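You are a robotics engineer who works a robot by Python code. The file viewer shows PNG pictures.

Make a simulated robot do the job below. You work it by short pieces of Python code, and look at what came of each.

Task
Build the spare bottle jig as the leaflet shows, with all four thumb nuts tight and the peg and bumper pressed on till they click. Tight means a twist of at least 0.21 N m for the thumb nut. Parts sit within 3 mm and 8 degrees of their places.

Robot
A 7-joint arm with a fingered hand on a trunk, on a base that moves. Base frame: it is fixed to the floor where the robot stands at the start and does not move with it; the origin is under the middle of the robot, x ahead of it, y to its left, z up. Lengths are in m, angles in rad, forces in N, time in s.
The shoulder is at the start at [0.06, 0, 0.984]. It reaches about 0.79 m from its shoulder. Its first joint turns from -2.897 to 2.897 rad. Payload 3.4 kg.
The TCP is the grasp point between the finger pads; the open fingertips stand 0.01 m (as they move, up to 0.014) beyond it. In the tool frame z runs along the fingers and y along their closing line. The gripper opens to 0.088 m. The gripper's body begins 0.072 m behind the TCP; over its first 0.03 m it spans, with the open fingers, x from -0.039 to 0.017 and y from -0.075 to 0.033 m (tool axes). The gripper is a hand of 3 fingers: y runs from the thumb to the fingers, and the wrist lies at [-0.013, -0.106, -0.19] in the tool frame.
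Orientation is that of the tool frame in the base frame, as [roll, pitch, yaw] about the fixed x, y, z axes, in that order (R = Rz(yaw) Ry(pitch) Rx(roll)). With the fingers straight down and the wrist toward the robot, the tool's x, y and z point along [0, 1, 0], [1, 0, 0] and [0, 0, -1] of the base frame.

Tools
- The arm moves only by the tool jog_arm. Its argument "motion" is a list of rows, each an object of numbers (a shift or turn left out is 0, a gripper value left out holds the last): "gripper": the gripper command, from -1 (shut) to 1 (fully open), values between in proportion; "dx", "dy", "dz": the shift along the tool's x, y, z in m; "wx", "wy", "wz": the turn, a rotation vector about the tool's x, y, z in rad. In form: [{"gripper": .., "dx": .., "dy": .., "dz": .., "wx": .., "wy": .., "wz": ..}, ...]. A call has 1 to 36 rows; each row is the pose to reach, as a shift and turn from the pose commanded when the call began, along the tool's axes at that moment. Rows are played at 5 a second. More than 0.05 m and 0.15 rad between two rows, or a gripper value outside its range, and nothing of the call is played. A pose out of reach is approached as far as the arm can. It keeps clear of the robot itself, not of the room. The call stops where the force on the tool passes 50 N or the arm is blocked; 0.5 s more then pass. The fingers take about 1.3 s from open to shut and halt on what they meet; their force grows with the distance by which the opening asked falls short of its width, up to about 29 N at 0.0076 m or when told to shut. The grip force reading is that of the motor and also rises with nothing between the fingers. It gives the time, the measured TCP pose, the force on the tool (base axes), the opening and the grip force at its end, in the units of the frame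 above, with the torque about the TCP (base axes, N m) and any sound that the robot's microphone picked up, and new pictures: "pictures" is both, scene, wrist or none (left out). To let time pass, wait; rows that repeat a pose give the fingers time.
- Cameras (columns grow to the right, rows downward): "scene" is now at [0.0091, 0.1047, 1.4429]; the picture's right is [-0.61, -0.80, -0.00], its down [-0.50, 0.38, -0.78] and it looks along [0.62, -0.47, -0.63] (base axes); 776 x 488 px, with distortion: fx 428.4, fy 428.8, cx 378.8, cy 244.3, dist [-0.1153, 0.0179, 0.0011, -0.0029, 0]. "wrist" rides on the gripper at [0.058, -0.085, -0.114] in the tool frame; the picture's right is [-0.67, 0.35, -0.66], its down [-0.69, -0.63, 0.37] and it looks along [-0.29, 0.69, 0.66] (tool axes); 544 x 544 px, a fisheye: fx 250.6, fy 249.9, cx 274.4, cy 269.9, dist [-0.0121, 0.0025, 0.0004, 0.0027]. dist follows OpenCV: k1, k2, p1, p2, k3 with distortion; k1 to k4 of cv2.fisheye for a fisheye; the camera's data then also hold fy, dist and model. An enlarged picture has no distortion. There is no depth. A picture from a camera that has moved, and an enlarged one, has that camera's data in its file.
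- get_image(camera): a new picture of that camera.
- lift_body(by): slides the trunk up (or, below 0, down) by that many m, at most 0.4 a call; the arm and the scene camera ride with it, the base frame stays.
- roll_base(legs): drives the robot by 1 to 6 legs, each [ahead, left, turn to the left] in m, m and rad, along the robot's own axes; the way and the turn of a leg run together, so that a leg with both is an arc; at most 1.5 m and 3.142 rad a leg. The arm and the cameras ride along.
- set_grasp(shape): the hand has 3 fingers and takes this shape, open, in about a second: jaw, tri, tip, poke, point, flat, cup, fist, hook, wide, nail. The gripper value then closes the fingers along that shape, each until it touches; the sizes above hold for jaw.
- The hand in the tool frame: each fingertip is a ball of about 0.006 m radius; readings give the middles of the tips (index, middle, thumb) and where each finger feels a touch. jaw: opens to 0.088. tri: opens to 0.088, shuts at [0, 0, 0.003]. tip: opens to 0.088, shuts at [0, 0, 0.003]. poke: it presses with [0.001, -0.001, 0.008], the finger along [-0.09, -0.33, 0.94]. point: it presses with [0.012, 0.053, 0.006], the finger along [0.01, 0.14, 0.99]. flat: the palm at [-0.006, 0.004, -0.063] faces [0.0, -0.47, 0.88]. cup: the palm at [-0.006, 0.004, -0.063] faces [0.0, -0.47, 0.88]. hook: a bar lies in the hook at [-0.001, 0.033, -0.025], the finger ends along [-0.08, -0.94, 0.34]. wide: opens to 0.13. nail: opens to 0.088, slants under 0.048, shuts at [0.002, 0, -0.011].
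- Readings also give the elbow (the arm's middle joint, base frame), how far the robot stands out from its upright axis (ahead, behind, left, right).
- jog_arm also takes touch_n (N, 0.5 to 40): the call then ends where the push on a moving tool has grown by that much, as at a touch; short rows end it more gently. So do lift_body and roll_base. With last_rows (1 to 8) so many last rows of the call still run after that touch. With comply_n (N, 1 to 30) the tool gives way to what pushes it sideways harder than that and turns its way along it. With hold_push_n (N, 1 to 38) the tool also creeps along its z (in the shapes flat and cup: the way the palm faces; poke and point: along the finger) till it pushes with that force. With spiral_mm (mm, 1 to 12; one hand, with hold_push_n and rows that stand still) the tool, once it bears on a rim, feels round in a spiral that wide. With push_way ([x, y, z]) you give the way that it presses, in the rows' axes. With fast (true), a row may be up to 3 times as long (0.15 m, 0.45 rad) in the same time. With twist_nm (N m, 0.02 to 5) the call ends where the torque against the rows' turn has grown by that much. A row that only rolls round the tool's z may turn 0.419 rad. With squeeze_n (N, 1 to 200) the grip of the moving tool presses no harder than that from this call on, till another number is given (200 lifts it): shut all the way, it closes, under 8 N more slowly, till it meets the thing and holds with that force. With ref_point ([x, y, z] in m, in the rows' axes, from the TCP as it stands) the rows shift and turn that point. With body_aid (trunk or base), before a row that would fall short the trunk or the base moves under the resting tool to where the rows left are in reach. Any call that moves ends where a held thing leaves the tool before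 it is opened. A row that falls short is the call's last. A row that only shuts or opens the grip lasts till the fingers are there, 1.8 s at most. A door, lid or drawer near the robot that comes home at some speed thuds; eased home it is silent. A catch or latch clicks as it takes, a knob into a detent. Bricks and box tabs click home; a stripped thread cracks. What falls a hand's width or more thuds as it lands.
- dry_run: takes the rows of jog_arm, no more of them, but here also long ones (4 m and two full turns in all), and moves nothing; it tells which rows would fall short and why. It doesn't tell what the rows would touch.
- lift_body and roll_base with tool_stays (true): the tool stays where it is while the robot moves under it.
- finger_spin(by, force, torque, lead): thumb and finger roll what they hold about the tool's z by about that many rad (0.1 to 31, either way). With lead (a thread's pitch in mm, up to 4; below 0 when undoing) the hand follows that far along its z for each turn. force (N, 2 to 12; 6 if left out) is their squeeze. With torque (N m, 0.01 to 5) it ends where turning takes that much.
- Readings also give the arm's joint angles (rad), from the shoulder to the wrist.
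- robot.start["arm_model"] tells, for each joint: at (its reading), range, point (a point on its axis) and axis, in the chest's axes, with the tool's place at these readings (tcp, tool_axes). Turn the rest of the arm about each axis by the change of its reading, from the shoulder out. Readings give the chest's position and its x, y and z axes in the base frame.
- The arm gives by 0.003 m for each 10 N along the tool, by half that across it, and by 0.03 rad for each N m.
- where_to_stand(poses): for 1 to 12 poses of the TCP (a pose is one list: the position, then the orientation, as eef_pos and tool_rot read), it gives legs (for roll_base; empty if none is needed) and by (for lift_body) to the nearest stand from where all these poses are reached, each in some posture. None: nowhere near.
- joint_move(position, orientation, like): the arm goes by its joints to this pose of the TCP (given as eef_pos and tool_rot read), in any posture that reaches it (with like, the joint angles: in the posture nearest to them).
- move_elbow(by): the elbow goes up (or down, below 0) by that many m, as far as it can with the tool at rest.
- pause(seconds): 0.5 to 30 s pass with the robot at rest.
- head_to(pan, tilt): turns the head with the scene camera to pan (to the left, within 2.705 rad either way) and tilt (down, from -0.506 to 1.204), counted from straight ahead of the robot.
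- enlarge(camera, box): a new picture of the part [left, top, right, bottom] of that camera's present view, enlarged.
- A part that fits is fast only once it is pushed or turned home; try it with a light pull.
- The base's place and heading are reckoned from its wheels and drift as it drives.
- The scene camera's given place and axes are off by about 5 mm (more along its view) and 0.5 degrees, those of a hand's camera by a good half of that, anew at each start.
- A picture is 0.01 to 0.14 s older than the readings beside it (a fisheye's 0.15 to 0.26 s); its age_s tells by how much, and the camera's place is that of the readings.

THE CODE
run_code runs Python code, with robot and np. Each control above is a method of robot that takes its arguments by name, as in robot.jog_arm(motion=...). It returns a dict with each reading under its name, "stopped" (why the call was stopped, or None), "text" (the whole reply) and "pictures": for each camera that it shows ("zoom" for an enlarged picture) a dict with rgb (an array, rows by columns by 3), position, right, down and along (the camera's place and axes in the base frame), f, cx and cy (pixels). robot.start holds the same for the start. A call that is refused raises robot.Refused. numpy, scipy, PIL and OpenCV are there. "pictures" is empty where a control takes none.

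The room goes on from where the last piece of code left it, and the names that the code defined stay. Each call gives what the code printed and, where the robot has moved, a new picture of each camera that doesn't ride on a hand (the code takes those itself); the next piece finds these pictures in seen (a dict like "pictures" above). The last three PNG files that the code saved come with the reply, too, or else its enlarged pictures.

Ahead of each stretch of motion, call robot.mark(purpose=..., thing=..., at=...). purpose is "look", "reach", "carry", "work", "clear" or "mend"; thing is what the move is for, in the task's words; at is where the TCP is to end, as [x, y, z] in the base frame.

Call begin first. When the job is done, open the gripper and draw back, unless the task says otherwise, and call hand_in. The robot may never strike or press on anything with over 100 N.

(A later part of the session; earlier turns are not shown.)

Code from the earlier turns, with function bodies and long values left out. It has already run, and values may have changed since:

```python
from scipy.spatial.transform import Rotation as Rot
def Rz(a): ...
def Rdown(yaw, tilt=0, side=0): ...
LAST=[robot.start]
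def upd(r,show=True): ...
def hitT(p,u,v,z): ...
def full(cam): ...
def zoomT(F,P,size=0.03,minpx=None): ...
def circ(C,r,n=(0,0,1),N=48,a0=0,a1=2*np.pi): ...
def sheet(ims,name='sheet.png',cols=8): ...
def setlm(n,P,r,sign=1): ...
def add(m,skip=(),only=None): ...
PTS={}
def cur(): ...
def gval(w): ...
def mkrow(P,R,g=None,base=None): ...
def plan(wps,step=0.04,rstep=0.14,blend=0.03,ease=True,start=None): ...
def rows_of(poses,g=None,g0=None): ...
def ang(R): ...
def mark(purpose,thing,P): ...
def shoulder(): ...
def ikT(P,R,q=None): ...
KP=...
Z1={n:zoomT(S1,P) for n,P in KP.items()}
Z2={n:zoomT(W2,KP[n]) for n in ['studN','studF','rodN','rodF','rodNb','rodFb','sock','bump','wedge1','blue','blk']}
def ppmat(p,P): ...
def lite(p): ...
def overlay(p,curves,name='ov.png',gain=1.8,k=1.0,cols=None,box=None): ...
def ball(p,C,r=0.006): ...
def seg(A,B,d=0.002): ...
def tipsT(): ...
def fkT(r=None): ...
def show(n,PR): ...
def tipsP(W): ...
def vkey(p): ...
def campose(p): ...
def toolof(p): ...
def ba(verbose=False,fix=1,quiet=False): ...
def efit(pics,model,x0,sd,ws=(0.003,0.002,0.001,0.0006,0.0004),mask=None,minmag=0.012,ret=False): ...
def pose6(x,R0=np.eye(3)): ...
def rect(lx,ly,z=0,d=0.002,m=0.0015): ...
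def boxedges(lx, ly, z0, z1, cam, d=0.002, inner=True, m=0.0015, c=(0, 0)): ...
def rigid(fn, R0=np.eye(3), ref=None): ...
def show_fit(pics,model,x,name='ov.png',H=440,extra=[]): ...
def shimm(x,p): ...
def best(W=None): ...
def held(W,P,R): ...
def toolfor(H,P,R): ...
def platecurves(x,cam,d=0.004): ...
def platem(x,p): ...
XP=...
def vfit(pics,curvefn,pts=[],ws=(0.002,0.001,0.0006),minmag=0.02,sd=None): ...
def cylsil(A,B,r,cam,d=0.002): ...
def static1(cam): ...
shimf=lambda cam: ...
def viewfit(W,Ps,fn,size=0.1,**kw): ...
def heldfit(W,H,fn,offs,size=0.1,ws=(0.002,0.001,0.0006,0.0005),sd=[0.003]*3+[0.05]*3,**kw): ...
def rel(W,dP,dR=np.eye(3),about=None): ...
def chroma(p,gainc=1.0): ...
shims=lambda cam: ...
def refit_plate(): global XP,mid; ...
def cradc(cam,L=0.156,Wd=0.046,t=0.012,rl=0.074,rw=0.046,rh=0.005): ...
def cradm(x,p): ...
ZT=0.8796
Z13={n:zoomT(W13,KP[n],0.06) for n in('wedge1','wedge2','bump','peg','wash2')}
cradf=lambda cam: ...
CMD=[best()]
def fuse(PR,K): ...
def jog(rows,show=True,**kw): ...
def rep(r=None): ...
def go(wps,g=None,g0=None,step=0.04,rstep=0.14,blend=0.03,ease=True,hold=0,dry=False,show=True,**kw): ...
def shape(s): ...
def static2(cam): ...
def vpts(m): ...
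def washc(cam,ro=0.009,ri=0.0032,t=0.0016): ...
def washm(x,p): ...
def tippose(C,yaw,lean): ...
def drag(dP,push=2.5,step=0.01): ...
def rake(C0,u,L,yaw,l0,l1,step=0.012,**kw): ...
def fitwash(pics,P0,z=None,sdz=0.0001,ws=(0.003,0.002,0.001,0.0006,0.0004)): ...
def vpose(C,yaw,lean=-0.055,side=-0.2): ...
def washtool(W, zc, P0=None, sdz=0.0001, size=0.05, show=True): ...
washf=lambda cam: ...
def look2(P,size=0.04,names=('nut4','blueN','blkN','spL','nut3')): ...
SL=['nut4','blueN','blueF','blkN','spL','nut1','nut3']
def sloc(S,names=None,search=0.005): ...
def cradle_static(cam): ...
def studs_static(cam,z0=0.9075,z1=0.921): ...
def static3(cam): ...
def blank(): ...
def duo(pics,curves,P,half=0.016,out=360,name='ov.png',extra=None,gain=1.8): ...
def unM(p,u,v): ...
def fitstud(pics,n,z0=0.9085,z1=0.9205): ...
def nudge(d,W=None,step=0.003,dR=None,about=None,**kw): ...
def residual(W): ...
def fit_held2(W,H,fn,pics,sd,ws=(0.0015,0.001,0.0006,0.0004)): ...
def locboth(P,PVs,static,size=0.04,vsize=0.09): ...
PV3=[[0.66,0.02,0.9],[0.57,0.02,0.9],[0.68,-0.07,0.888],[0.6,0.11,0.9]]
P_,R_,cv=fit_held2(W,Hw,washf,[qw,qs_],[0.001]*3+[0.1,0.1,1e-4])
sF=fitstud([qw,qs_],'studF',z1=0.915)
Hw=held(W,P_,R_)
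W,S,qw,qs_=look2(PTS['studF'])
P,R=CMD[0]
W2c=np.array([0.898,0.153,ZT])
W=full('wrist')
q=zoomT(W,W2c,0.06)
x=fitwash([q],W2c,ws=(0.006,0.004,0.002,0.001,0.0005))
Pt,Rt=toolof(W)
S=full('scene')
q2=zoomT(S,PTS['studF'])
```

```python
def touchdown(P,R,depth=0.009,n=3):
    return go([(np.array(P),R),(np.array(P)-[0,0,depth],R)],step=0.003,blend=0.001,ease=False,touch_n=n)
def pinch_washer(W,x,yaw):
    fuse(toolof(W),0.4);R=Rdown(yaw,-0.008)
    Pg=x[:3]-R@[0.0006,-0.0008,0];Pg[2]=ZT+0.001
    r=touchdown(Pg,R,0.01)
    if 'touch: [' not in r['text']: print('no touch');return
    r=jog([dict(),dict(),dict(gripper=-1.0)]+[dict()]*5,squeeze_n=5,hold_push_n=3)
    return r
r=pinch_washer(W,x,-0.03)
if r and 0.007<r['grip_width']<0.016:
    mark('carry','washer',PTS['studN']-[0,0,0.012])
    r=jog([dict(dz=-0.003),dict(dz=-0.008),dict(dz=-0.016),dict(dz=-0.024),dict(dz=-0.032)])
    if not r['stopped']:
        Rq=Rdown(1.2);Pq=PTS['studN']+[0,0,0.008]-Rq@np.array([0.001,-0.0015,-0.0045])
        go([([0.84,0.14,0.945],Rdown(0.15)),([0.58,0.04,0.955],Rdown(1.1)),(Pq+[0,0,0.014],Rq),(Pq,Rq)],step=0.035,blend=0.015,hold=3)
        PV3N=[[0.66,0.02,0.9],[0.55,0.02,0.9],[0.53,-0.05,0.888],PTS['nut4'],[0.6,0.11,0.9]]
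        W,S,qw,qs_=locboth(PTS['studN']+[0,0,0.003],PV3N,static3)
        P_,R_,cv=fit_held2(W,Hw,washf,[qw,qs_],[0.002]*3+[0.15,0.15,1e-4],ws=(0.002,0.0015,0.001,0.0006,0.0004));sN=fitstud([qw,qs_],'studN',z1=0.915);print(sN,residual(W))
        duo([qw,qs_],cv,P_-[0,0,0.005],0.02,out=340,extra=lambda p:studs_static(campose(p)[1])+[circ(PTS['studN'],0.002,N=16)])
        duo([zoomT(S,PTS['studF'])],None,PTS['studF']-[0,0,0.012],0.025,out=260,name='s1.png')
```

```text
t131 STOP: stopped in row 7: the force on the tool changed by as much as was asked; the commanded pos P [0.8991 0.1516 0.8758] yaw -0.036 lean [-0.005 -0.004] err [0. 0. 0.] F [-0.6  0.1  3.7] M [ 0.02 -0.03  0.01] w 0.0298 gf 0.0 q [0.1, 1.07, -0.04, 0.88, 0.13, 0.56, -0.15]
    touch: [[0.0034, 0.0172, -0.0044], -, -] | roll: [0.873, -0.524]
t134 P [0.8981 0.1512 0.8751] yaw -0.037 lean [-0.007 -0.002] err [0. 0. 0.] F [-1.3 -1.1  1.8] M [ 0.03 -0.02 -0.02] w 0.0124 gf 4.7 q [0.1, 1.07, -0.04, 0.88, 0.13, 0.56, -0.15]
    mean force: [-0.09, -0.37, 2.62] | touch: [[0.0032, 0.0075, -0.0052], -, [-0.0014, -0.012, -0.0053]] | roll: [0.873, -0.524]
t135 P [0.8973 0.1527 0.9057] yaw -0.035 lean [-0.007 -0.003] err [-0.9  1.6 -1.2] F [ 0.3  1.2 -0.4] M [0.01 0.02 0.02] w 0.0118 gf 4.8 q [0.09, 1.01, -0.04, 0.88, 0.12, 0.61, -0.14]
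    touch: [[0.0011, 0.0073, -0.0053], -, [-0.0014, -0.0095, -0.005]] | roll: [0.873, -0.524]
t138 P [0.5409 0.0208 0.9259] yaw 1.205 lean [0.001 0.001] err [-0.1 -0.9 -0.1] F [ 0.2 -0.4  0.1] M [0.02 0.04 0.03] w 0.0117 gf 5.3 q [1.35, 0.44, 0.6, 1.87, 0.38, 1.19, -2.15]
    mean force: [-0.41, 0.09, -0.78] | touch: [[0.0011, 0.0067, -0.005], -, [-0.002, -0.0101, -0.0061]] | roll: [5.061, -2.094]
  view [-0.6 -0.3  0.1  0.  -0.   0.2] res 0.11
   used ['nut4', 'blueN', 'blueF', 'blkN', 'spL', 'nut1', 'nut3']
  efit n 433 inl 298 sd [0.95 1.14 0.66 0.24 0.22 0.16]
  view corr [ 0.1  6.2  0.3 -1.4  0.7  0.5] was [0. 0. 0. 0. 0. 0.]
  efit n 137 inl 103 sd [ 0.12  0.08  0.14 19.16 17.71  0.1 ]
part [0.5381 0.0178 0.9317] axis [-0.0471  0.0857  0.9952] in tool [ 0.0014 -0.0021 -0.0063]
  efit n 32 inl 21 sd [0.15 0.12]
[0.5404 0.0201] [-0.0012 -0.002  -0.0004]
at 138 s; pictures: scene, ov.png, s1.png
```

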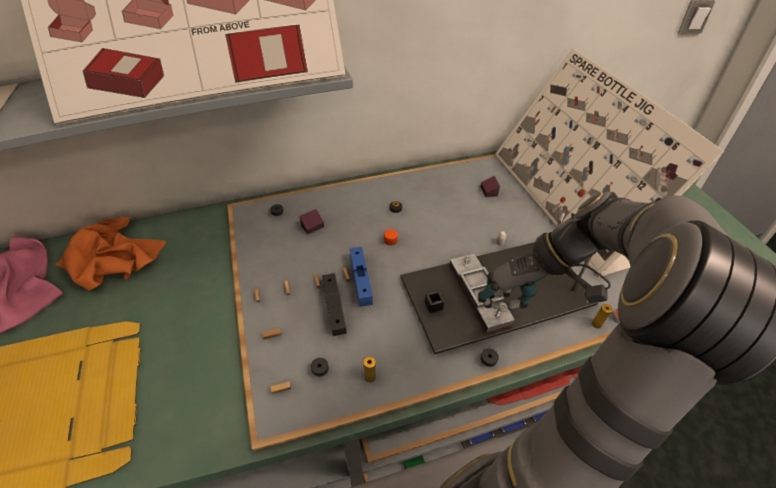

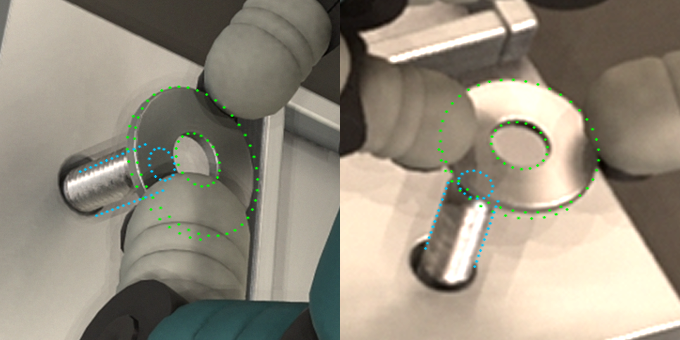

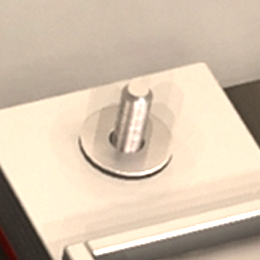

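```python
def align_washer(stud,tipz,PVs,static,dz_to,gain=1.15,z1=None,z0=None):
    global W,S,qw,qs_,P_,R_,Hw,sxy
    Hw=held(W,P_,R_);P,R=CMD[0];d=np.r_[(sxy-P_[:2])*gain,tipz+dz_to-P_[2]]
    go([(P+d*[1,1,0.4],R),(P+d,R)],step=0.0015,blend=0.0003,ease=False,hold=2,show=False)
    W,S,qw,qs_=locboth(PTS[stud]+[0,0,0.003],PVs,static)
    P_,R_,cv=fit_held2(W,Hw,washf,[qw,qs_],[0.001]*3+[0.1,0.1,1e-4]);print('off',((P_[:2]-sxy)*1000).round(1),'h',((P_[2]-tipz)*1000).round(1))
    duo([qw,qs_],cv,P_-[0,0,0.005],0.02,out=300,extra=lambda p:cylsil(np.r_[sxy,tipz-0.014],np.r_[sxy,tipz-0.001],0.003,campose(p)[1],0.001)+[circ(np.r_[sxy,tipz],0.002,N=16)])
sxy=(sN+PTS['studN'][:2])/2
align_washer('studN',0.9225,PV3N,static3,0.0035)
```

```text
view [-0.6 -0.2  0.2  0.   0.   0.1] res 0.1
   used ['nut4', 'blueN', 'blueF', 'blkN', 'spL', 'nut1', 'nut3']
  efit n 476 inl 324 sd [0.94 1.1  0.68 0.23 0.21 0.15]
  view corr [ 1.   6.8  0.1 -0.8  1.5  1.6] was [0. 0. 0. 0. 0. 0.]
  efit n 140 inl 113 sd [ 0.12  0.08  0.14 20.67 15.49  0.1 ]
part [0.5409 0.0213 0.9264] axis [-0.0054  0.0782  0.9969] in tool [ 0.0017 -0.0021 -0.0062]
off [0.7 1. ] h 3.9
at 140 s; pictures: scene, ov.png
```

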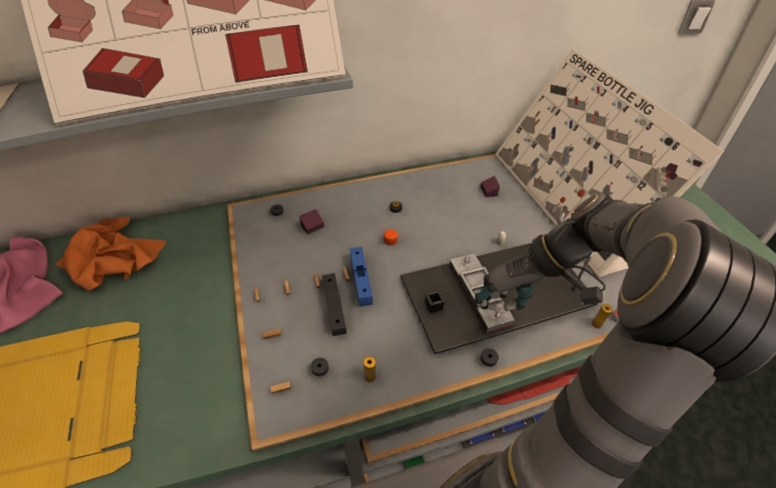

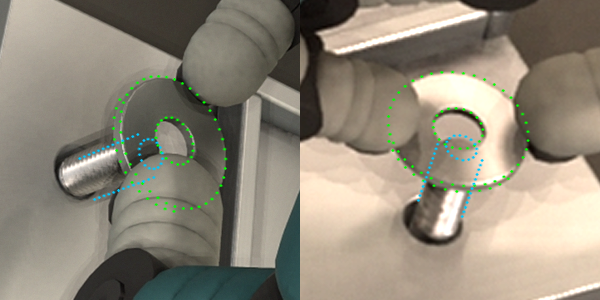

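```python
P,R=CMD[0]
go([(P+[-0.0008,-0.0009,-0.0012],R),(P+[-0.0008,-0.0009,-0.0065],R)],step=0.001,blend=0.0002,ease=False)
W,S,qw,qs_=look2(PTS['studN']);duo([qw,qs_],None,PTS['studN'],0.02,out=280)
```

```text
t142 P [0.5445 0.0225 0.9145] yaw 1.205 lean [0.001 0.001] err [ 1.4 -0.1  0.3] F [ 0.9  0.6 -0.1] M [-0.01 -0.01 -0.01] w 0.0106 gf 5.0 q [1.34, 0.46, 0.6, 1.88, 0.37, 1.16, -2.15]
    touch: [[0.0043, 0.0054, -0.0049], -, [-0.0005, -0.0094, -0.0053]] | roll: [1.745, -2.094]
at 142 s; pictures: scene, ov.png
```

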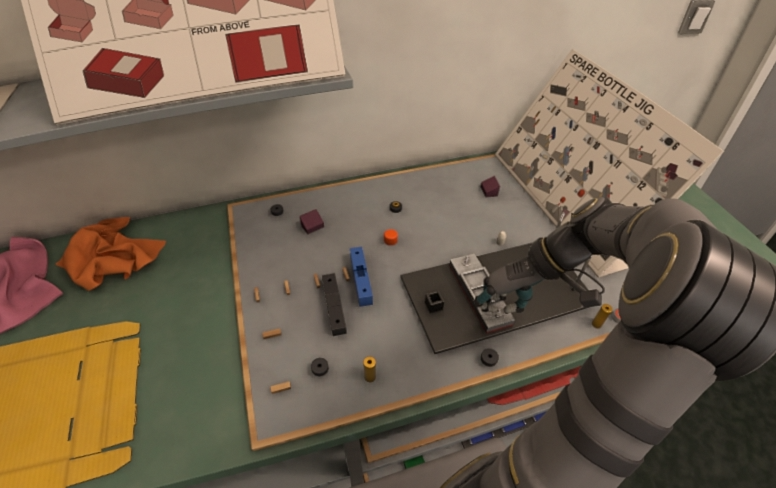

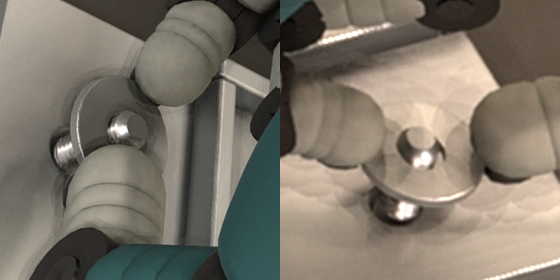

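```python
nudge([-0.0005,0,-0.006],step=0.003,show=False)
mark('clear','washer',CMD[0][0]+[0,0,0.03])
jog([dict(gripper=gval(0.03))],show=False)
P,R=CMD[0];N4=PTS['nut4'].copy()
mark('reach','thumb nut',N4-[0,0,0.002])
go([(P+[0,0,0.028],R),([0.50,0.047,0.94],R)],step=0.025,blend=0.01,show=False)
r=shape('tip');print(r['fingertips'])
go([(N4+[0,0,0.022],Rdown(1.2))],g=gval(0.046),step=0.012,hold=3);print(LAST[0]['fingertips'])
def nutc(cam,R_=0.014,h=0.010,rh=0.0033,low=True):
    t=np.arange(13)*np.pi/6;V=np.stack([R_*np.cos(t),R_*np.sin(t),0*t],1);cs=[circ([0,0,0],rh,N=24)]
    for i in range(12):
        A,B=V[i]+(V[i+1]-V[i])*0.12,V[i]+(V[i+1]-V[i])*0.88;m=(A+B)/2;vis=(cam-m)@m>0.05*np.linalg.norm(cam-m)*np.linalg.norm(m)
        cs.append(np.linspace(A,B,6))
        if vis and low: cs.append(np.linspace(A,B,6)-[0,0,h])
    return cs
W=full('wrist');S=full('scene');sloc(S)
qw=zoomT(W,N4,0.045);qs_=zoomT(S,N4)
duo([qw,qs_],None,N4-[0,0,0.004],0.022,out=440,gain=2.6)
```

```text
[[-0.001, 0.0467, 0.0031], [-0.0073, -0.0033, -0.0395], [-0.0005, -0.0486, 0.0026]]
t148 P [0.4804 0.0613 0.9143] yaw 1.205 lean [0.002 0.001] err [-1.2  0.7 -0.3] F [ 0.1 -0.8  0.1] M [-0.04  0.02 -0.02] w 0.0458 gf 0.0 q [1.46, 0.21, 0.61, 2.2, 0.5, 1.14, -2.34]
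    mean force: [-0.07, -0.12, -0.05] | roll: [0.873, -2.443]
[[0.0001, 0.0288, 0.0032], [-0.0066, -0.0031, -0.0387], [-0.0001, -0.0298, 0.0036]]
  view [-0.6 -0.2  0.5  0.   0.1  0.2] res 0.13
   used ['nut4', 'blueN', 'blueF', 'blkN', 'spL', 'nut1', 'nut3']
at 148 s; pictures: scene, ov.png
```

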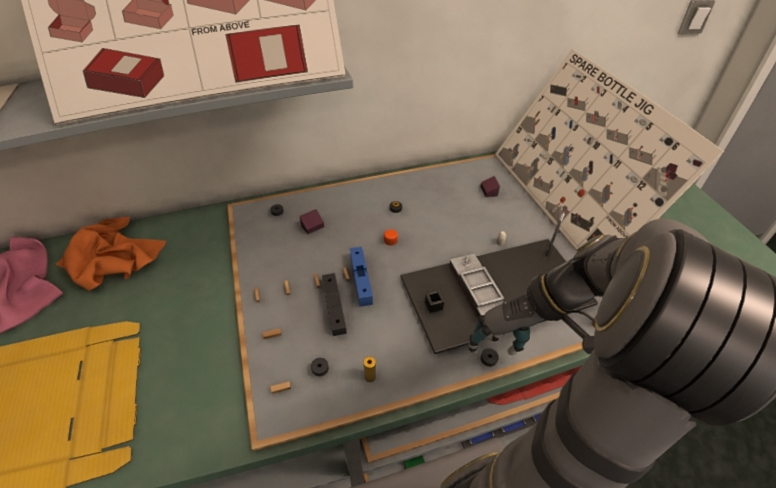

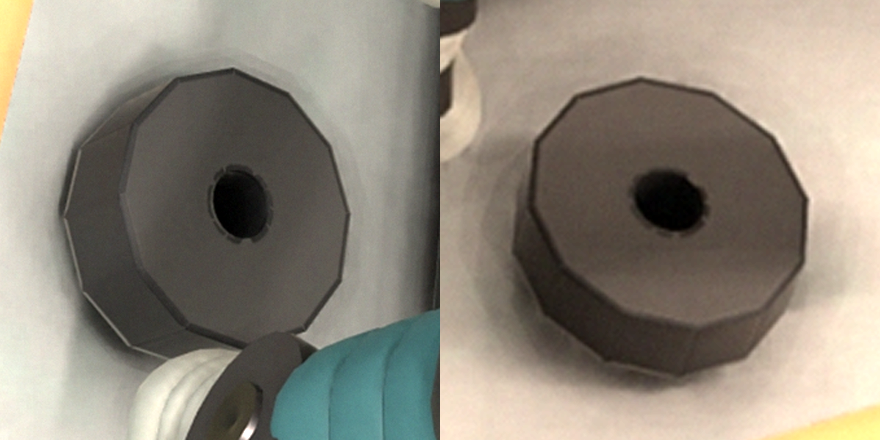

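```python
v=hitT(*unM(qs_,640-440,77),N4[2])-N4;a0=np.arctan2(v[1],v[0])%(np.pi/6);print(v,np.linalg.norm(v),a0)
def nutm(x,p):
    R=Rz(x[3]);cam=Rz(a0).T@(campose(p)[1]-N4);return [c@R.T+x[:3] for c in nutc(cam,x[4],x[5])]
xs=efit([qs_],nutm,np.r_[N4,a0,0.014,0.0095],[0.001,0.001,0.0001,0.1,0.001,0.001],ws=(0.001,0.0006,0.0004));print(xs)
xw=efit([qw],nutm,xs,[0.003,0.003,0.0001,0.1,0.0003,0.001],ws=(0.002,0.001,0.0006,0.0004));print(xw,toolof(W)[0])
duo([qw,qs_],lambda p:nutm(xw if p is qw else xs,p),N4-[0,0,0.004],0.022,out=300,gain=2.6)
```

```text
[ 0.0132 -0.0038  0.    ] 0.013744868350850967 0.24333346871629413
  efit n 132 inl 127 sd [ 0.08  0.08  0.1  24.56  0.06  0.26]
[0.4821 0.0605 0.8925 0.2453 0.0139 0.0097]
  efit n 124 inl 111 sd [ 0.1   0.09  0.1  27.84  0.06  0.28]
[0.4816 0.0612 0.8925 0.2338 0.014  0.0095] [0.4792 0.0609 0.9148]
at 148 s; pictures: ov.png
```

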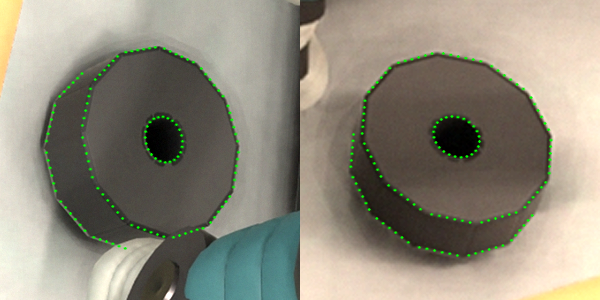

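```python
nutf=lambda cam:nutc(cam,0.0139,0.0097)
fuse(toolof(W),0.5)
yg=1.026;Rg=Rdown(yg);Pg=np.r_[xw[:2],0.891]-Rg@[0,-0.0005,0]
go([(Pg+[0,0,0.012],Rg),(Pg,Rg)],step=0.008,blend=0.003,hold=1)
r=jog([dict(gripper=-1.0)]*4,squeeze_n=8);print(r['fingertips'])
if r['grip_width']>0.018:
    P,R=CMD[0];Hn=(np.array([0,-0.0005,-0.0015]),R.T@Rz(xw[3]))
    Rq=Rdown(1.2);Pq=PTS['studN']+[0,0,0.013+0.006]-Rq@Hn[0]
    mark('carry','thumb nut',Pq-[0,0,0.007])
    go([(P+[0,0,0.045],R),(Pq+[0,0,0.012],Rq),(Pq,Rq)],step=0.025,blend=0.01,hold=3)
    PV4=[[0.66,0.02,0.9],[0.55,0.02,0.9],[0.53,-0.05,0.888],[0.6,0.11,0.9],[0.53,0.1,0.888]]
    SL.remove('nut4')
    def static3(cam): return platecurves(XP,cam)+cradle_static(cam)
    W,S,qw,qs_=locboth(PTS['studN']+[0,0,0.008],PV4,static3,size=0.05)
    P_,R_,cv=fit_held2(W,Hn,nutf,[qw,qs_],[0.002]*3+[0.1,0.1,0.1],ws=(0.002,0.0015,0.001,0.0006,0.0004));print(residual(W))
    duo([qw,qs_],cv,P_-[0,0,0.012],0.028,out=400,gain=2.2,extra=lambda p:studs_static(campose(p)[1])+[circ(PTS['studN'],0.002,N=16)])
```

```text
t149 P [0.4828 0.062  0.8924] yaw 1.025 lean [ 0.    -0.002] err [1.4 0.7 1.2] F [ 0.6  0.  -0.2] M [0.   0.   0.02] w 0.046 gf 0.0 q [1.46, 0.22, 0.58, 2.28, 0.59, 1.0, -2.3]
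    roll: [0.698, -2.618]
t151 P [0.4827 0.0619 0.8927] yaw 1.025 lean [-0.001 -0.004] err [0.7 0.1 1.2] F [ 0.1 -0.2  0.3] M [-0.01  0.03 -0.02] w 0.0206 gf 3.9 q [1.47, 0.22, 0.58, 2.28, 0.59, 1.0, -2.3]
    mean force: [-0.13, 0.11, 0.04] | touch: [[0.0025, 0.0138, 0.0037], -, [0.0007, -0.0149, 0.0024]] | roll: [0.698, -2.618]
[[-0.0001, 0.0171, 0.0034], [-0.0076, -0.0026, -0.0459], [-0.0006, -0.0189, 0.0033]]
t153 P [0.5399 0.0194 0.9389] yaw 1.192 lean [-0.005 -0.002] err [ 0.1 -1.6 -1.1] F [-0.1 -1.  -0.7] M [0.01 0.02 0.01] w 0.0227 gf 5.7 q [1.38, 0.41, 0.63, 1.87, 0.38, 1.22, -2.12]
    mean force: [0.11, -0.09, -0.42] | touch: [[0.0011, 0.013, 0.0032], -, [-0.0011, -0.0159, 0.0031]] | roll: [5.061, -2.094]
  view [-0.5 -0.2  0.1 -0.  -0.   0. ] res 0.09
   used ['blueN', 'blueF', 'blkN', 'spL', 'nut1', 'nut3']
  efit n 447 inl 342 sd [0.97 1.35 0.67 0.32 0.25 0.16]
  view corr [ 1.2  3.7  1.3 -0.6  1.5  1.2] was [0. 0. 0. 0. 0. 0.]
  efit n 247 inl 224 sd [ 0.08  0.06  0.11  9.98  8.32 23.4 ]
part [0.5387 0.0177 0.94  ] axis [0.0396 0.0047 0.9992] in tool [-0.0002 -0.0015 -0.0014]
[-0.0011 -0.0015 -0.0012]
at 153 s; pictures: scene, ov.png
```

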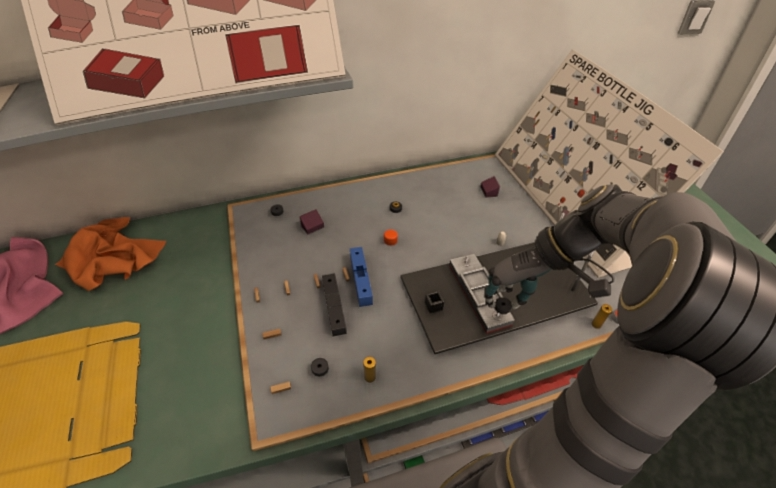

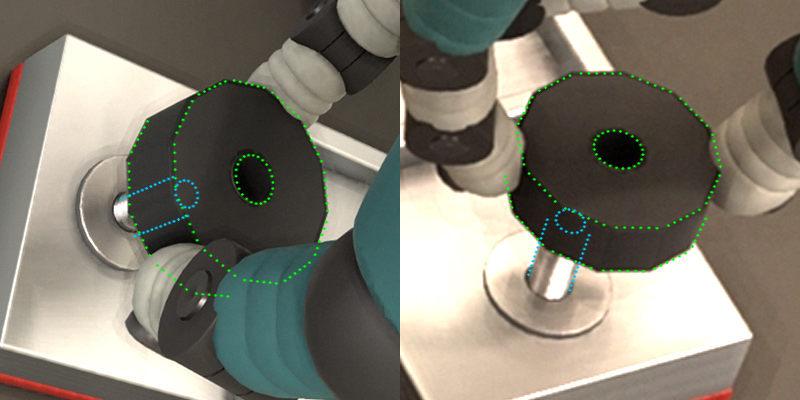

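```python
def level(ax): 
    v=np.cross(ax,[0,0,1.]);return Rot.from_rotvec(v).as_matrix()
def align_nut(stud,tipz,gap,PVs,static,lev=0.8,out=300):
    global W,S,qw,qs_,P_,R_,Hn
    Hn=held(W,P_,R_);P,R=CMD[0];bot=P_-0.013*R_[:,2];dR=Rot.from_rotvec(np.cross(R_[:,2],[0,0,1.])*lev).as_matrix()
    Pt=toolof(W)[0];d=np.r_[sxy-bot[:2],tipz+gap-bot[2]]+(dR-np.eye(3))@(Pt-bot)
    go([(P+d*[1,1,0.4],dR@R),(P+d,dR@R)],step=0.0015,blend=0.0003,ease=False,hold=2,show=False)
    W,S,qw,qs_=locboth(PTS[stud]+[0,0,0.008],PVs,static,size=0.05)
    P_,R_,cv=fit_held2(W,Hn,nutf,[qw,qs_],[0.001]*3+[0.05,0.05,0.1]);bot=P_-0.013*R_[:,2];print('off',((bot[:2]-sxy)*1000).round(1),'gap',((bot[2]-tipz)*1000).round(1))
    duo([qw,qs_],cv,P_-[0,0,0.012],0.028,out=out,gain=2.2,extra=lambda p:cylsil(np.r_[sxy,tipz-0.014],np.r_[sxy,tipz-0.001],0.003,campose(p)[1],0.001))
sxy=np.array([0.5401,0.0204])
align_nut('studN',0.9225,0.0015,PV4,static3)
```

```text
view [-0.6 -0.2  0.3 -0.  -0.   0. ] res 0.06
   used ['blueN', 'blueF', 'blkN', 'spL', 'nut1', 'nut3']
  efit n 534 inl 465 sd [0.77 1.17 0.58 0.27 0.19 0.14]
  view corr [ 8.5  2.5  3.5 -0.2  2.  -1.4] was [0. 0. 0. 0. 0. 0.]
  efit n 243 inl 230 sd [ 0.08  0.06  0.1   8.76  7.52 22.39]
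part [0.5413 0.0204 0.9371] axis [ 0.0034 -0.0013  1.    ] in tool [-0.0006 -0.0004  0.0001]
off [1.2 0. ] gap 1.6
at 155 s; pictures: scene, ov.png
```

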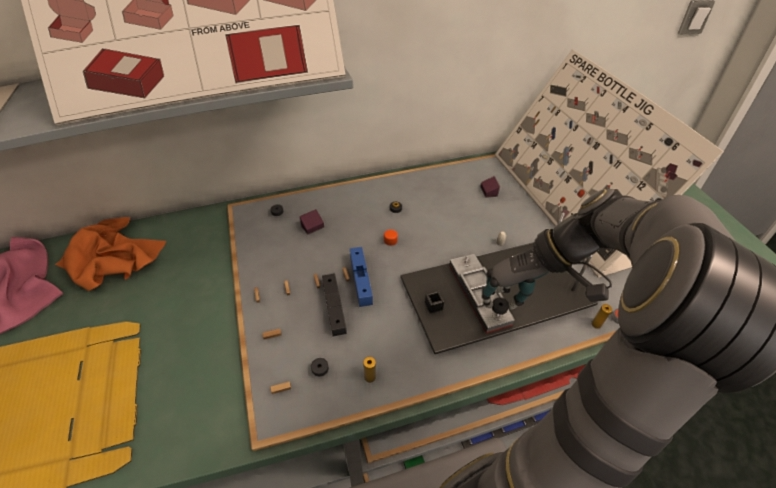

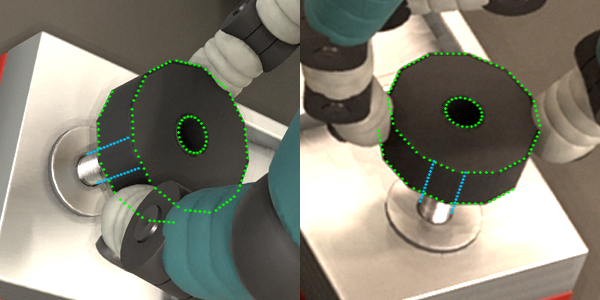

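```python
Hn=held(W,P_,R_);P,R=CMD[0]
r=go([(P+[-0.0014,0,-0.0006],R),(P+[-0.0014,0,-0.009],R)],step=0.001,blend=0.0002,ease=False,touch_n=2.5)
def see_nut(stud,tipz,PVs,static,H=None,out=300,sd=[0.0015]*3+[0.1,0.1,0.3]):
    global W,S,qw,qs_,P_,R_
    W,S,qw,qs_=locboth(PTS[stud]+[0,0,0.005],PVs,static,size=0.05)
    P_,R_,cv=fit_held2(W,H or Hn,nutf,[qw,qs_],sd,ws=(0.002,0.0015,0.001,0.0006,0.0004));bot=P_-0.013*R_[:,2];print('off',((bot[:2]-sxy)*1000).round(1),'gap',((bot[2]-tipz)*1000).round(1))
    duo([qw,qs_],cv,P_-[0,0,0.012],0.028,out=out,gain=2.2,extra=lambda p:cylsil(np.r_[sxy,tipz-0.014],np.r_[sxy,tipz-0.001],0.003,campose(p)[1],0.001))
see_nut('studN',0.9225,PV4,static3)
```

```text
t157 P [0.5403 0.0233 0.9284] yaw 1.195 lean [0.028 0.003] err [ 0.5 -0.1 -0. ] F [0.1 0.8 0.7] M [-0.06  0.02  0.05] w 0.0226 gf 6.1 q [1.39, 0.42, 0.63, 1.91, 0.4, 1.17, -2.17]
    touch: [[0.001, 0.0133, 0.0032], -, [-0.0013, -0.0149, 0.0013]] | roll: [5.061, -2.094]
  view [-0.6 -0.2  0.3  0.  -0.   0. ] res 0.05
   used ['blueN', 'blueF', 'blkN', 'spL', 'nut1', 'nut3']
  efit n 543 inl 457 sd [0.78 1.15 0.62 0.25 0.19 0.15]
  view corr [ 8.1  3.1  3.   0.8  2.2 -0.7] was [0. 0. 0. 0. 0. 0.]
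  efit n 249 inl 222 sd [ 0.08  0.06  0.1   8.94  7.65 22.76]
part [0.5409 0.0204 0.9279] axis [ 0.0127 -0.0123  0.9998] in tool [-0.0005 -0.0004  0.0002]
off [0.6 0.2] gap -7.6
at 157 s; pictures: scene, ov.png
```

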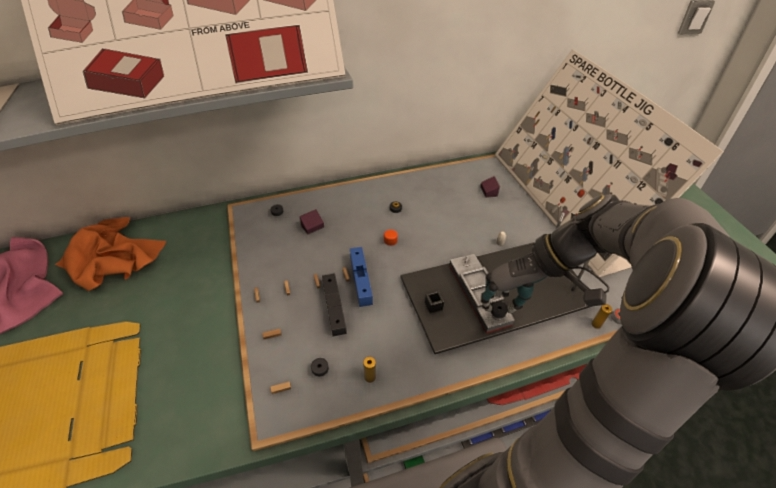

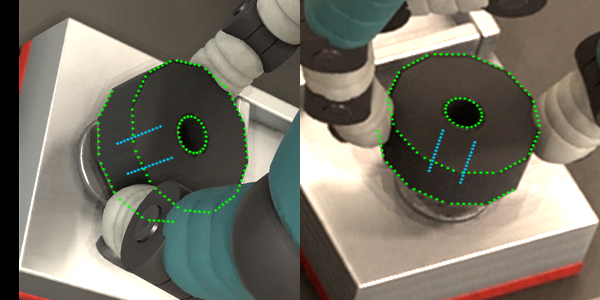

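```python
Hn=held(W,P_,R_);P,R=CMD[0]
r=go([(P+[-0.0003,0,-0.008],R)],step=0.001,ease=False,touch_n=2.5)
see_nut('studN',0.9225,PV4,static3)
```

```text
t159 STOP: stopped in row 6: the force on the tool changed by as much as was asked; the commanded pos P [0.5406 0.0218 0.9253] yaw 1.194 lean [0.029 0.002] err [0. 0. 0.] F [0.9 0.5 1.3] M [-0.02 -0.   -0.04] w 0.0219 gf 6.8 q [1.38, 0.43, 0.63, 1.9, 0.4, 1.16, -2.17]
    touch: [[0.0011, 0.0131, 0.0025], -, [0.0002, -0.0143, 0.0034]] | roll: [1.745, -2.094]
  view [-0.5 -0.2 -0.1 -0.  -0.  -0. ] res 0.07
   used ['blueN', 'blueF', 'blkN', 'spL', 'nut1', 'nut3']
  efit n 534 inl 389 sd [0.85 1.1  0.66 0.24 0.19 0.15]
  view corr [14.   7.6  1.6 -1.7  3.6 -0.7] was [0. 0. 0. 0. 0. 0.]
  efit n 242 inl 204 sd [ 0.09  0.06  0.1   8.99  7.96 24.15]
part [0.5403 0.0199 0.9251] axis [ 0.0302 -0.0059  0.9995] in tool [ 0.0002 -0.0011 -0.0011]
off [-0.2 -0.4] gap -10.4
at 159 s; pictures: scene, ov.png
```

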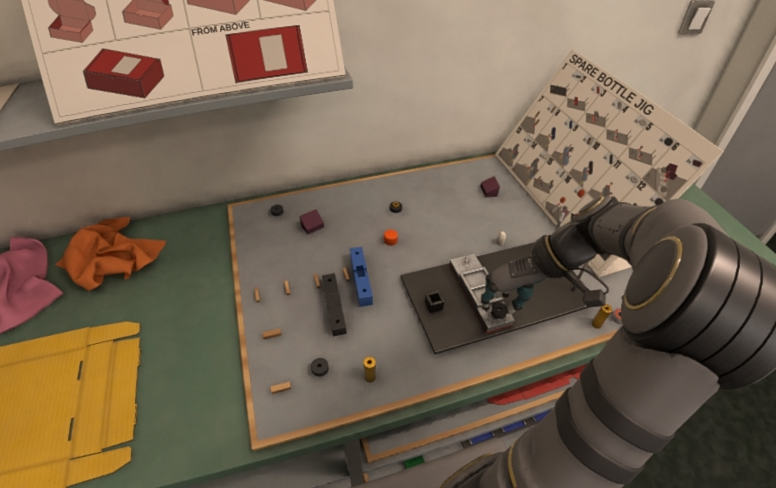

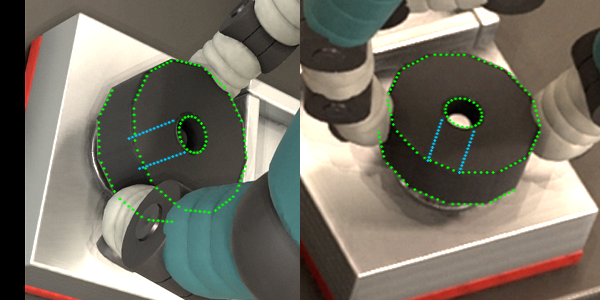

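```python
Hn=held(W,P_,R_)
mark('work','thumb nut',CMD[0][0]-[0,0,0.0056])
P,R=CMD[0];go([(P+[0,0,-0.0003],Rdown(1.195))],step=0.002,rstep=0.03,show=False)
def spin(**kw):
    r=upd(robot.finger_spin(**kw),False);CMD[0]=best();rep(r);return r
r=spin(by=6.28,lead=1.0,torque=0.27)
see_nut('studN',0.9225,PV4,static3)
```

```text
t182 P [0.5406 0.0221 0.9233] yaw 1.202 lean [0.002 0.001] err [0. 0. 0.] F [ 0.4 -0.3 -1.1] M [ 0.01  0.   -0.01] w 0.0275 gf 0.1 q [1.36, 0.44, 0.62, 1.89, 0.38, 1.17, -2.14]
    fingers rolled: 6.248 | strokes: 11
  view [-0.6 -0.1  0.1 -0.  -0.1  0.1] res 0.09
   used ['blueN', 'blueF', 'blkN', 'spL', 'nut1', 'nut3']
  efit n 509 inl 348 sd [0.92 1.23 0.67 0.26 0.22 0.16]
  view corr [ 4.3  8.4  1.9 -2.   1.8  1. ] was [0. 0. 0. 0. 0. 0.]
  efit n 256 inl 227 sd [ 0.08  0.05  0.1   8.62  7.46 20.37]
part [0.54   0.0205 0.9245] axis [ 0.0247 -0.017   0.9996] in tool [ 0.0002 -0.0018 -0.0023]
off [-0.5  0.3] gap -11.0
at 182 s; pictures: scene, ov.png
```

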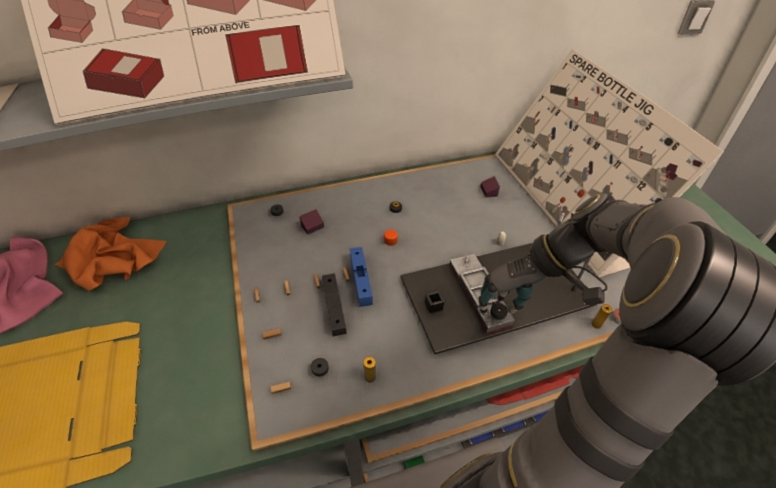

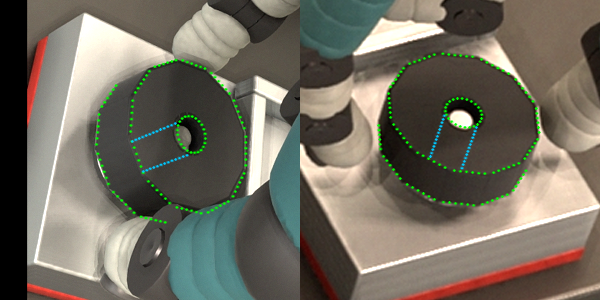

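```python
r=spin(by=31,lead=1.0,torque=0.28)
Hn=(np.array([0.0002,-0.0018,-0.0023]),Hn[1])
see_nut('studN',0.9225,PV4,static3)
```

```text
t253 P [0.547  0.0146 0.9241] yaw 0.600 lean [ 0.005 -0.004] err [0. 0. 0.] F [ 0.2 -1.7 -1.1] M [ 0.02 -0.01  0.02] w 0.0292 gf 0.0 q [1.18, 0.22, 0.33, 2.12, 0.77, 0.89, -1.99]
    mean force: [0.05, -2.58, -0.36] | touch: [-, -, [0.0028, -0.0137, 0.001]] | fingers rolled: 16.092 | strokes: 23
  view [-0.5 -0.1  0.3 -0.  -0.   0. ] res 0.07
   used ['blueN', 'blueF', 'blkN', 'spL', 'nut1', 'nut3']
  efit n 348 inl 320 sd [1.19 1.01 0.89 0.21 0.25 0.21]
  view corr [ 5.8 -1.1  1.8  0.8  1.5  0.2] was [0. 0. 0. 0. 0. 0.]
  efit n 194 inl 168 sd [ 0.17  0.11  0.23 12.33 10.65 31.22]
part [0.5445 0.0133 0.925 ] axis [ 0.0988 -0.0209  0.9949] in tool [ 0.0006 -0.0021 -0.0016]
off [ 3.1 -6.9] gap -10.4
at 253 s; pictures: scene, ov.png
```

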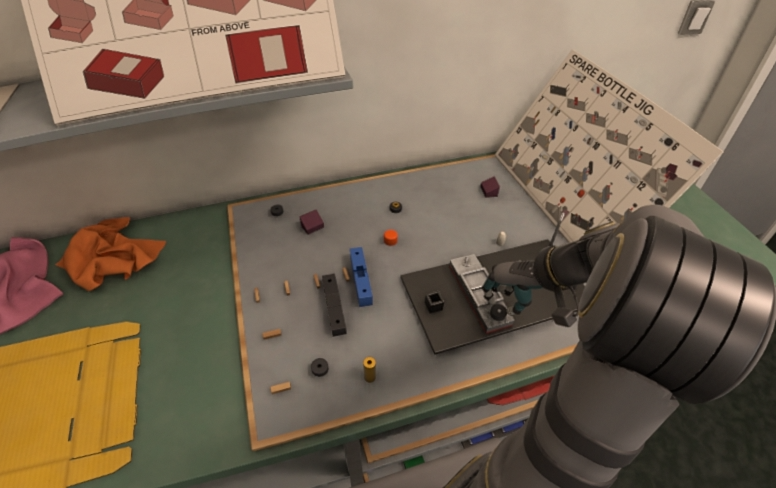

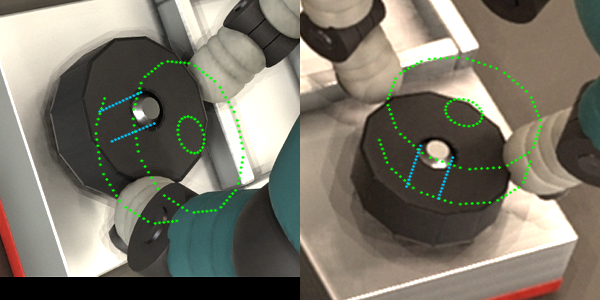

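```python
print(r['text']);print(r['stopped'],[k for k in r if k not in robot.start])
def fitnut(pics,top,sd=(0.001,0.001,0.003)):
    bestx=None
    for a in (0,0.17,0.35):
        mdl=rigid(nutf,Rz(a));x=efit(pics,mdl,np.r_[top,0,0,0],list(sd)+[0.02,0.02,0.2],ws=(0.002,0.0015,0.001,0.0006,0.0004));P,R=pose6(x,Rz(a))
        print(P,R[:,2],(a+x[5])%(np.pi/6))
    return P,R,(lambda p:mdl(x,p))
P_,R_,cv=fitnut([qw,qs_],np.r_[sxy,0.9205])
duo([qw,qs_],cv,P_-[0,0,0.006],0.028,out=400,gain=2.2,extra=lambda p:[circ(PTS['studN'],0.002,N=16)])
```

```text
time_s: 252.8
eef_pos: [0.5354, -0.1132, 0.9241]
tool_rot: [3.14, 0.006, 1.936]
wrist_force: [-0.2, -1.7, -1.1]
mean force: [0.05, -2.58, -0.36]
wrist_torque: [0.02, -0.01, 0.02]
grip_width: 0.0292
gripper_force: 0.0
shape: tip
fingertips: [[0.0, 0.0162, 0.0024], [-0.0063, -0.002, -0.0485], [0.0001, -0.0181, 0.001]]
touch: [-, -, [0.0028, -0.0137, 0.001]]
joint angles: [1.183, 0.216, 0.328, 2.124, 0.771, 0.89, -1.986]
elbow: [0.3144, 0.0561, 1.3005]
trunk travel left (down, up): [-0.527, 0.063]
robot x, y, heading: [0.2328, 0.1483, -0.232]
stands out: [0.395, 0.28, 0.278, 0.305]
chest position: [0.2308, 0.1511, 1.0539]
chest axes: [[0.9738, -0.2276, 0.0005], [0.2276, 0.9738, 0.0001], [-0.0005, 0.0, 1.0]]
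head pan, tilt: [-0.302, 0.798]
fingers rolled: 16.092
strokes: 23
None ['mean force', 'touch', 'fingers rolled', 'strokes']
  efit n 248 inl 224 sd [ 0.11  0.06  0.15  8.77  7.   20.55]
[0.5401 0.0202 0.9212] [ 0.0027 -0.0128  0.9999] 0.11931002967497256
  efit n 256 inl 232 sd [ 0.11  0.06  0.14  8.39  6.67 19.86]
[0.5401 0.0202 0.9212] [ 0.0036 -0.0117  0.9999] 0.12344173624519503
  efit n 257 inl 220 sd [ 0.11  0.07  0.15  8.9   7.29 20.61]
[0.5402 0.0202 0.9212] [ 0.0009 -0.0105  0.9999] 0.2133967634183611
at 253 s; pictures: ov.png
```

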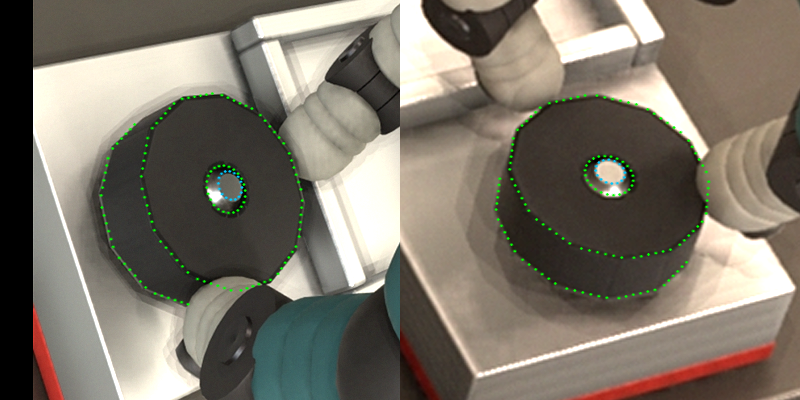

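```python
def flatyaw(R_,near):
    a=np.arctan2(R_[1,0],R_[0,0])+np.pi/12;return a+np.round((near-a)/(np.pi/6))*np.pi/6
yg=flatyaw(R_,1.55);print(yg)
fuse(toolof(W),0.5);Rg=Rdown(yg);Pg=np.r_[sxy,P_[2]-0.0018]-Rg@[0,-0.0007,0]
mark('work','thumb nut',Pg)
P,R=CMD[0]
jog([dict(gripper=gval(0.042))],show=False)
go([(np.r_[Pg[:2],P[2]],Rdown(0.9)),(Pg,Rg)],step=0.005,blend=0.002,hold=3)
r=jog([dict(gripper=-1.0)]*4,squeeze_n=25);print(r['fingertips'])
```

```text
1.5223854471946934
t256 P [0.5406 0.0221 0.9191] yaw 1.520 lean [-0.    -0.003] err [1.2 0.8 0.1] F [ 0.6 -1.1  0.3] M [-0.01 -0.02  0.01] w 0.0422 gf 0.0 q [1.08, 0.49, 0.38, 1.77, 0.33, 1.34, -2.37]
    mean force: [-0.36, -0.6, 0.07] | roll: [1.92, -1.745]
t259 P [0.5411 0.022  0.92  ] yaw 1.515 lean [-0.    -0.003] err [1.  0.3 0.4] F [ 2.7 -0.5  0.8] M [ 0.01  0.02 -0.1 ] w 0.0195 gf 24.6 q [1.08, 0.49, 0.38, 1.76, 0.33, 1.34, -2.37]
    mean force: [0.43, -0.36, 0.2] | touch: [[0.0007, 0.0133, 0.0031], -, [0.0001, -0.0142, 0.0018]] | roll: [1.92, -1.745]
[[0.0013, 0.0153, 0.0029], [-0.0073, -0.003, -0.0471], [0.0005, -0.0172, 0.0019]]
at 259 s; pictures: scene
```

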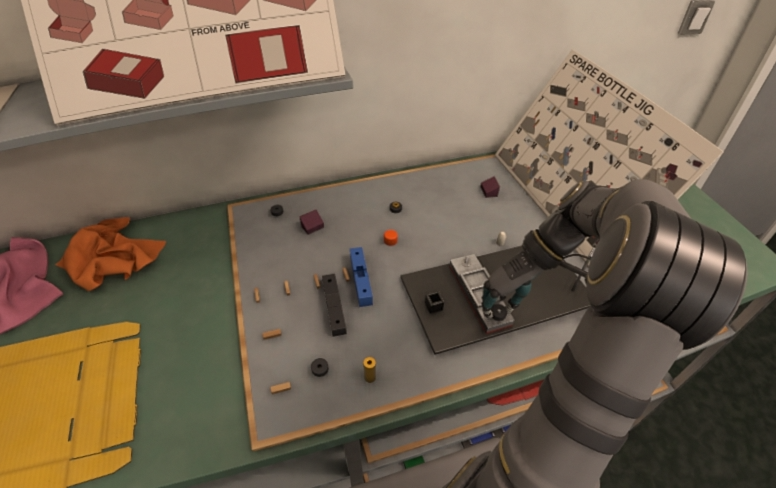

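```python
def nutangle(top,a0,W=None):
    W=W or full('wrist');q=zoomT(W,top,0.04);mdl=rigid(nutf,Rz(a0));Pt,Rt=toolof(W)
    x=efit([q],mdl,np.r_[top,0,0,0],[0.002,0.002,0.0005,0.005,0.005,0.15],ws=(0.002,0.001,0.0006,0.0004));P,R=pose6(x,Rz(a0))
    duo([q],lambda p:mdl(x,p),P-[0,0,0.004],0.024,out=260,gain=2.4)
    return np.arctan2(R[1,0],R[0,0]),Rt.T@(P-Pt)
def twist(total,step,lim):
    n=int(round(total/step));r=jog([dict(wz=step*i) for i in range(1,n+1)],twist_nm=lim);return r
a_0,c=nutangle(np.r_[sxy,0.9212],yg-np.pi/12);print(a_0,c)
r=twist(0.6,0.04,0.3)
a_1,c=nutangle(np.r_[sxy,0.9212],a_0+(ang(cur()[1])[0]-yg));print(a_1,c)
```

```text
efit n 112 inl 103 sd [ 0.19  0.29  0.38  4.65  4.65 32.69]
1.2147082851491957 [ 0.0009 -0.0005 -0.0022]
t264 STOP: stopped in row 15: the torque grew by the amount asked; the commanded pose is now the meas P [0.5408 0.0219 0.9198] yaw 0.975 lean [-0.001 -0.003] err [0. 0. 0.] F [ 2.7  0.  -0.1] M [ 0.03 -0.05  0.29] w 0.0185 gf 24.7 q [1.15, 0.33, 0.33, 1.99, 0.6, 1.08, -2.15]
    touch: [[0.0009, 0.0119, 0.0034], -, [0.0028, -0.014, 0.0018]] | roll: [1.396, -2.269]
  efit n 106 inl 92 sd [ 0.32  0.17  0.39  4.84  4.64 36.79]
0.7077548092861977 [ 0.0001 -0.0011 -0.0025]
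at 263 s; pictures: scene, ov.png
```

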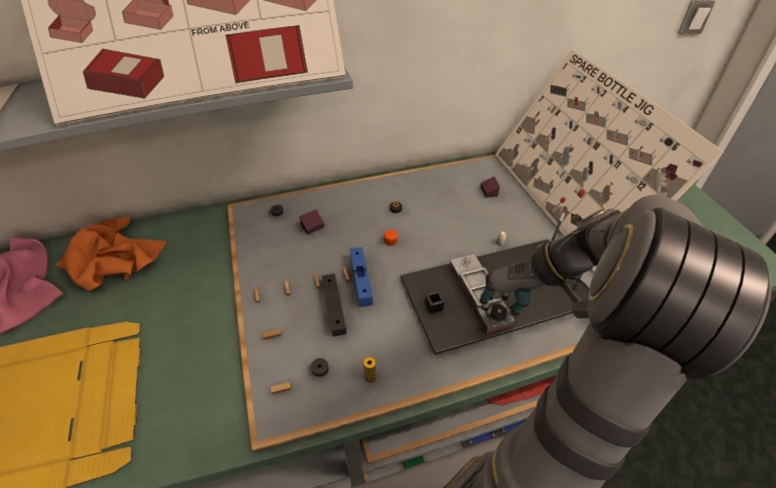

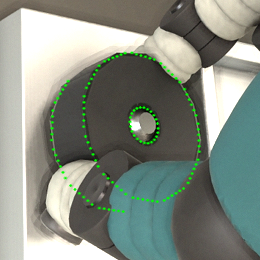

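```python
def meanM(n=3):
    Ms=[]
    for i in range(n):
        r=upd(robot.pause(seconds=0.5),False);Ms.append(r['wrist_torque'][2])
    print('Mz',Ms,np.mean(Ms).round(3));return np.mean(Ms)
meanM()
```

```text
Mz [0.28, 0.29, 0.27] 0.28
at 265 s; pictures: scene
```

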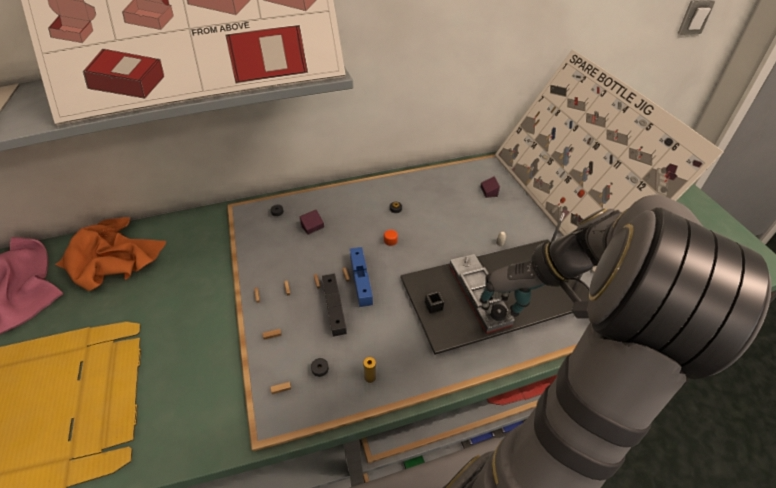

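```python
r=jog([dict(wz=0.02),dict(wz=0.04),dict(wz=0.06),dict(wz=0.06)],twist_nm=0.1);meanM(2)
a_2,c=nutangle(np.r_[sxy,0.9212],a_1-0.05);print(a_2,c)
```

```text
t266 P [0.5404 0.0216 0.9186] yaw 0.917 lean [-0.001 -0.003] err [-0.5  0.  -0.9] F [-3.7  1.1  0.6] M [-0.02  0.06  0.34] w 0.0179 gf 24.8 q [1.15, 0.31, 0.33, 2.02, 0.62, 1.05, -2.13]
    touch: [[-0.0001, 0.012, 0.0026], -, [0.0018, -0.0135, 0.0018]] | roll: [1.396, -2.443]
Mz [0.3, 0.28] 0.29
  efit n 108 inl 93 sd [ 0.32  0.15  0.38  4.84  4.61 35.62]
0.764013663356837 [-0.0004 -0.0013 -0.0027]
at 267 s; pictures: scene, ov.png
```

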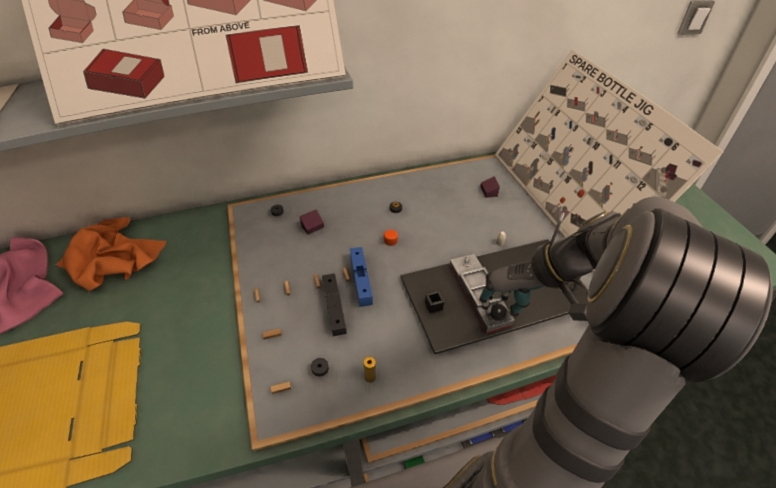

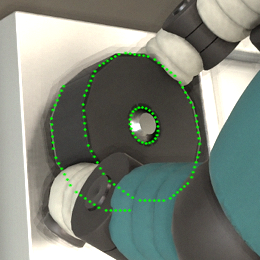

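```python
duo([Z1['wedge1'],Z2['wedge1'],Z13['wedge1']],None,KP['wedge1'],0.04,out=400,gain=2.4)
duo([Z1['wedge2'],Z13['wedge2']],None,KP['wedge2'],0.04,out=400,gain=2.4,name='s1.png')
```

```text
at 267 s; pictures: ov.png, s1.png
```

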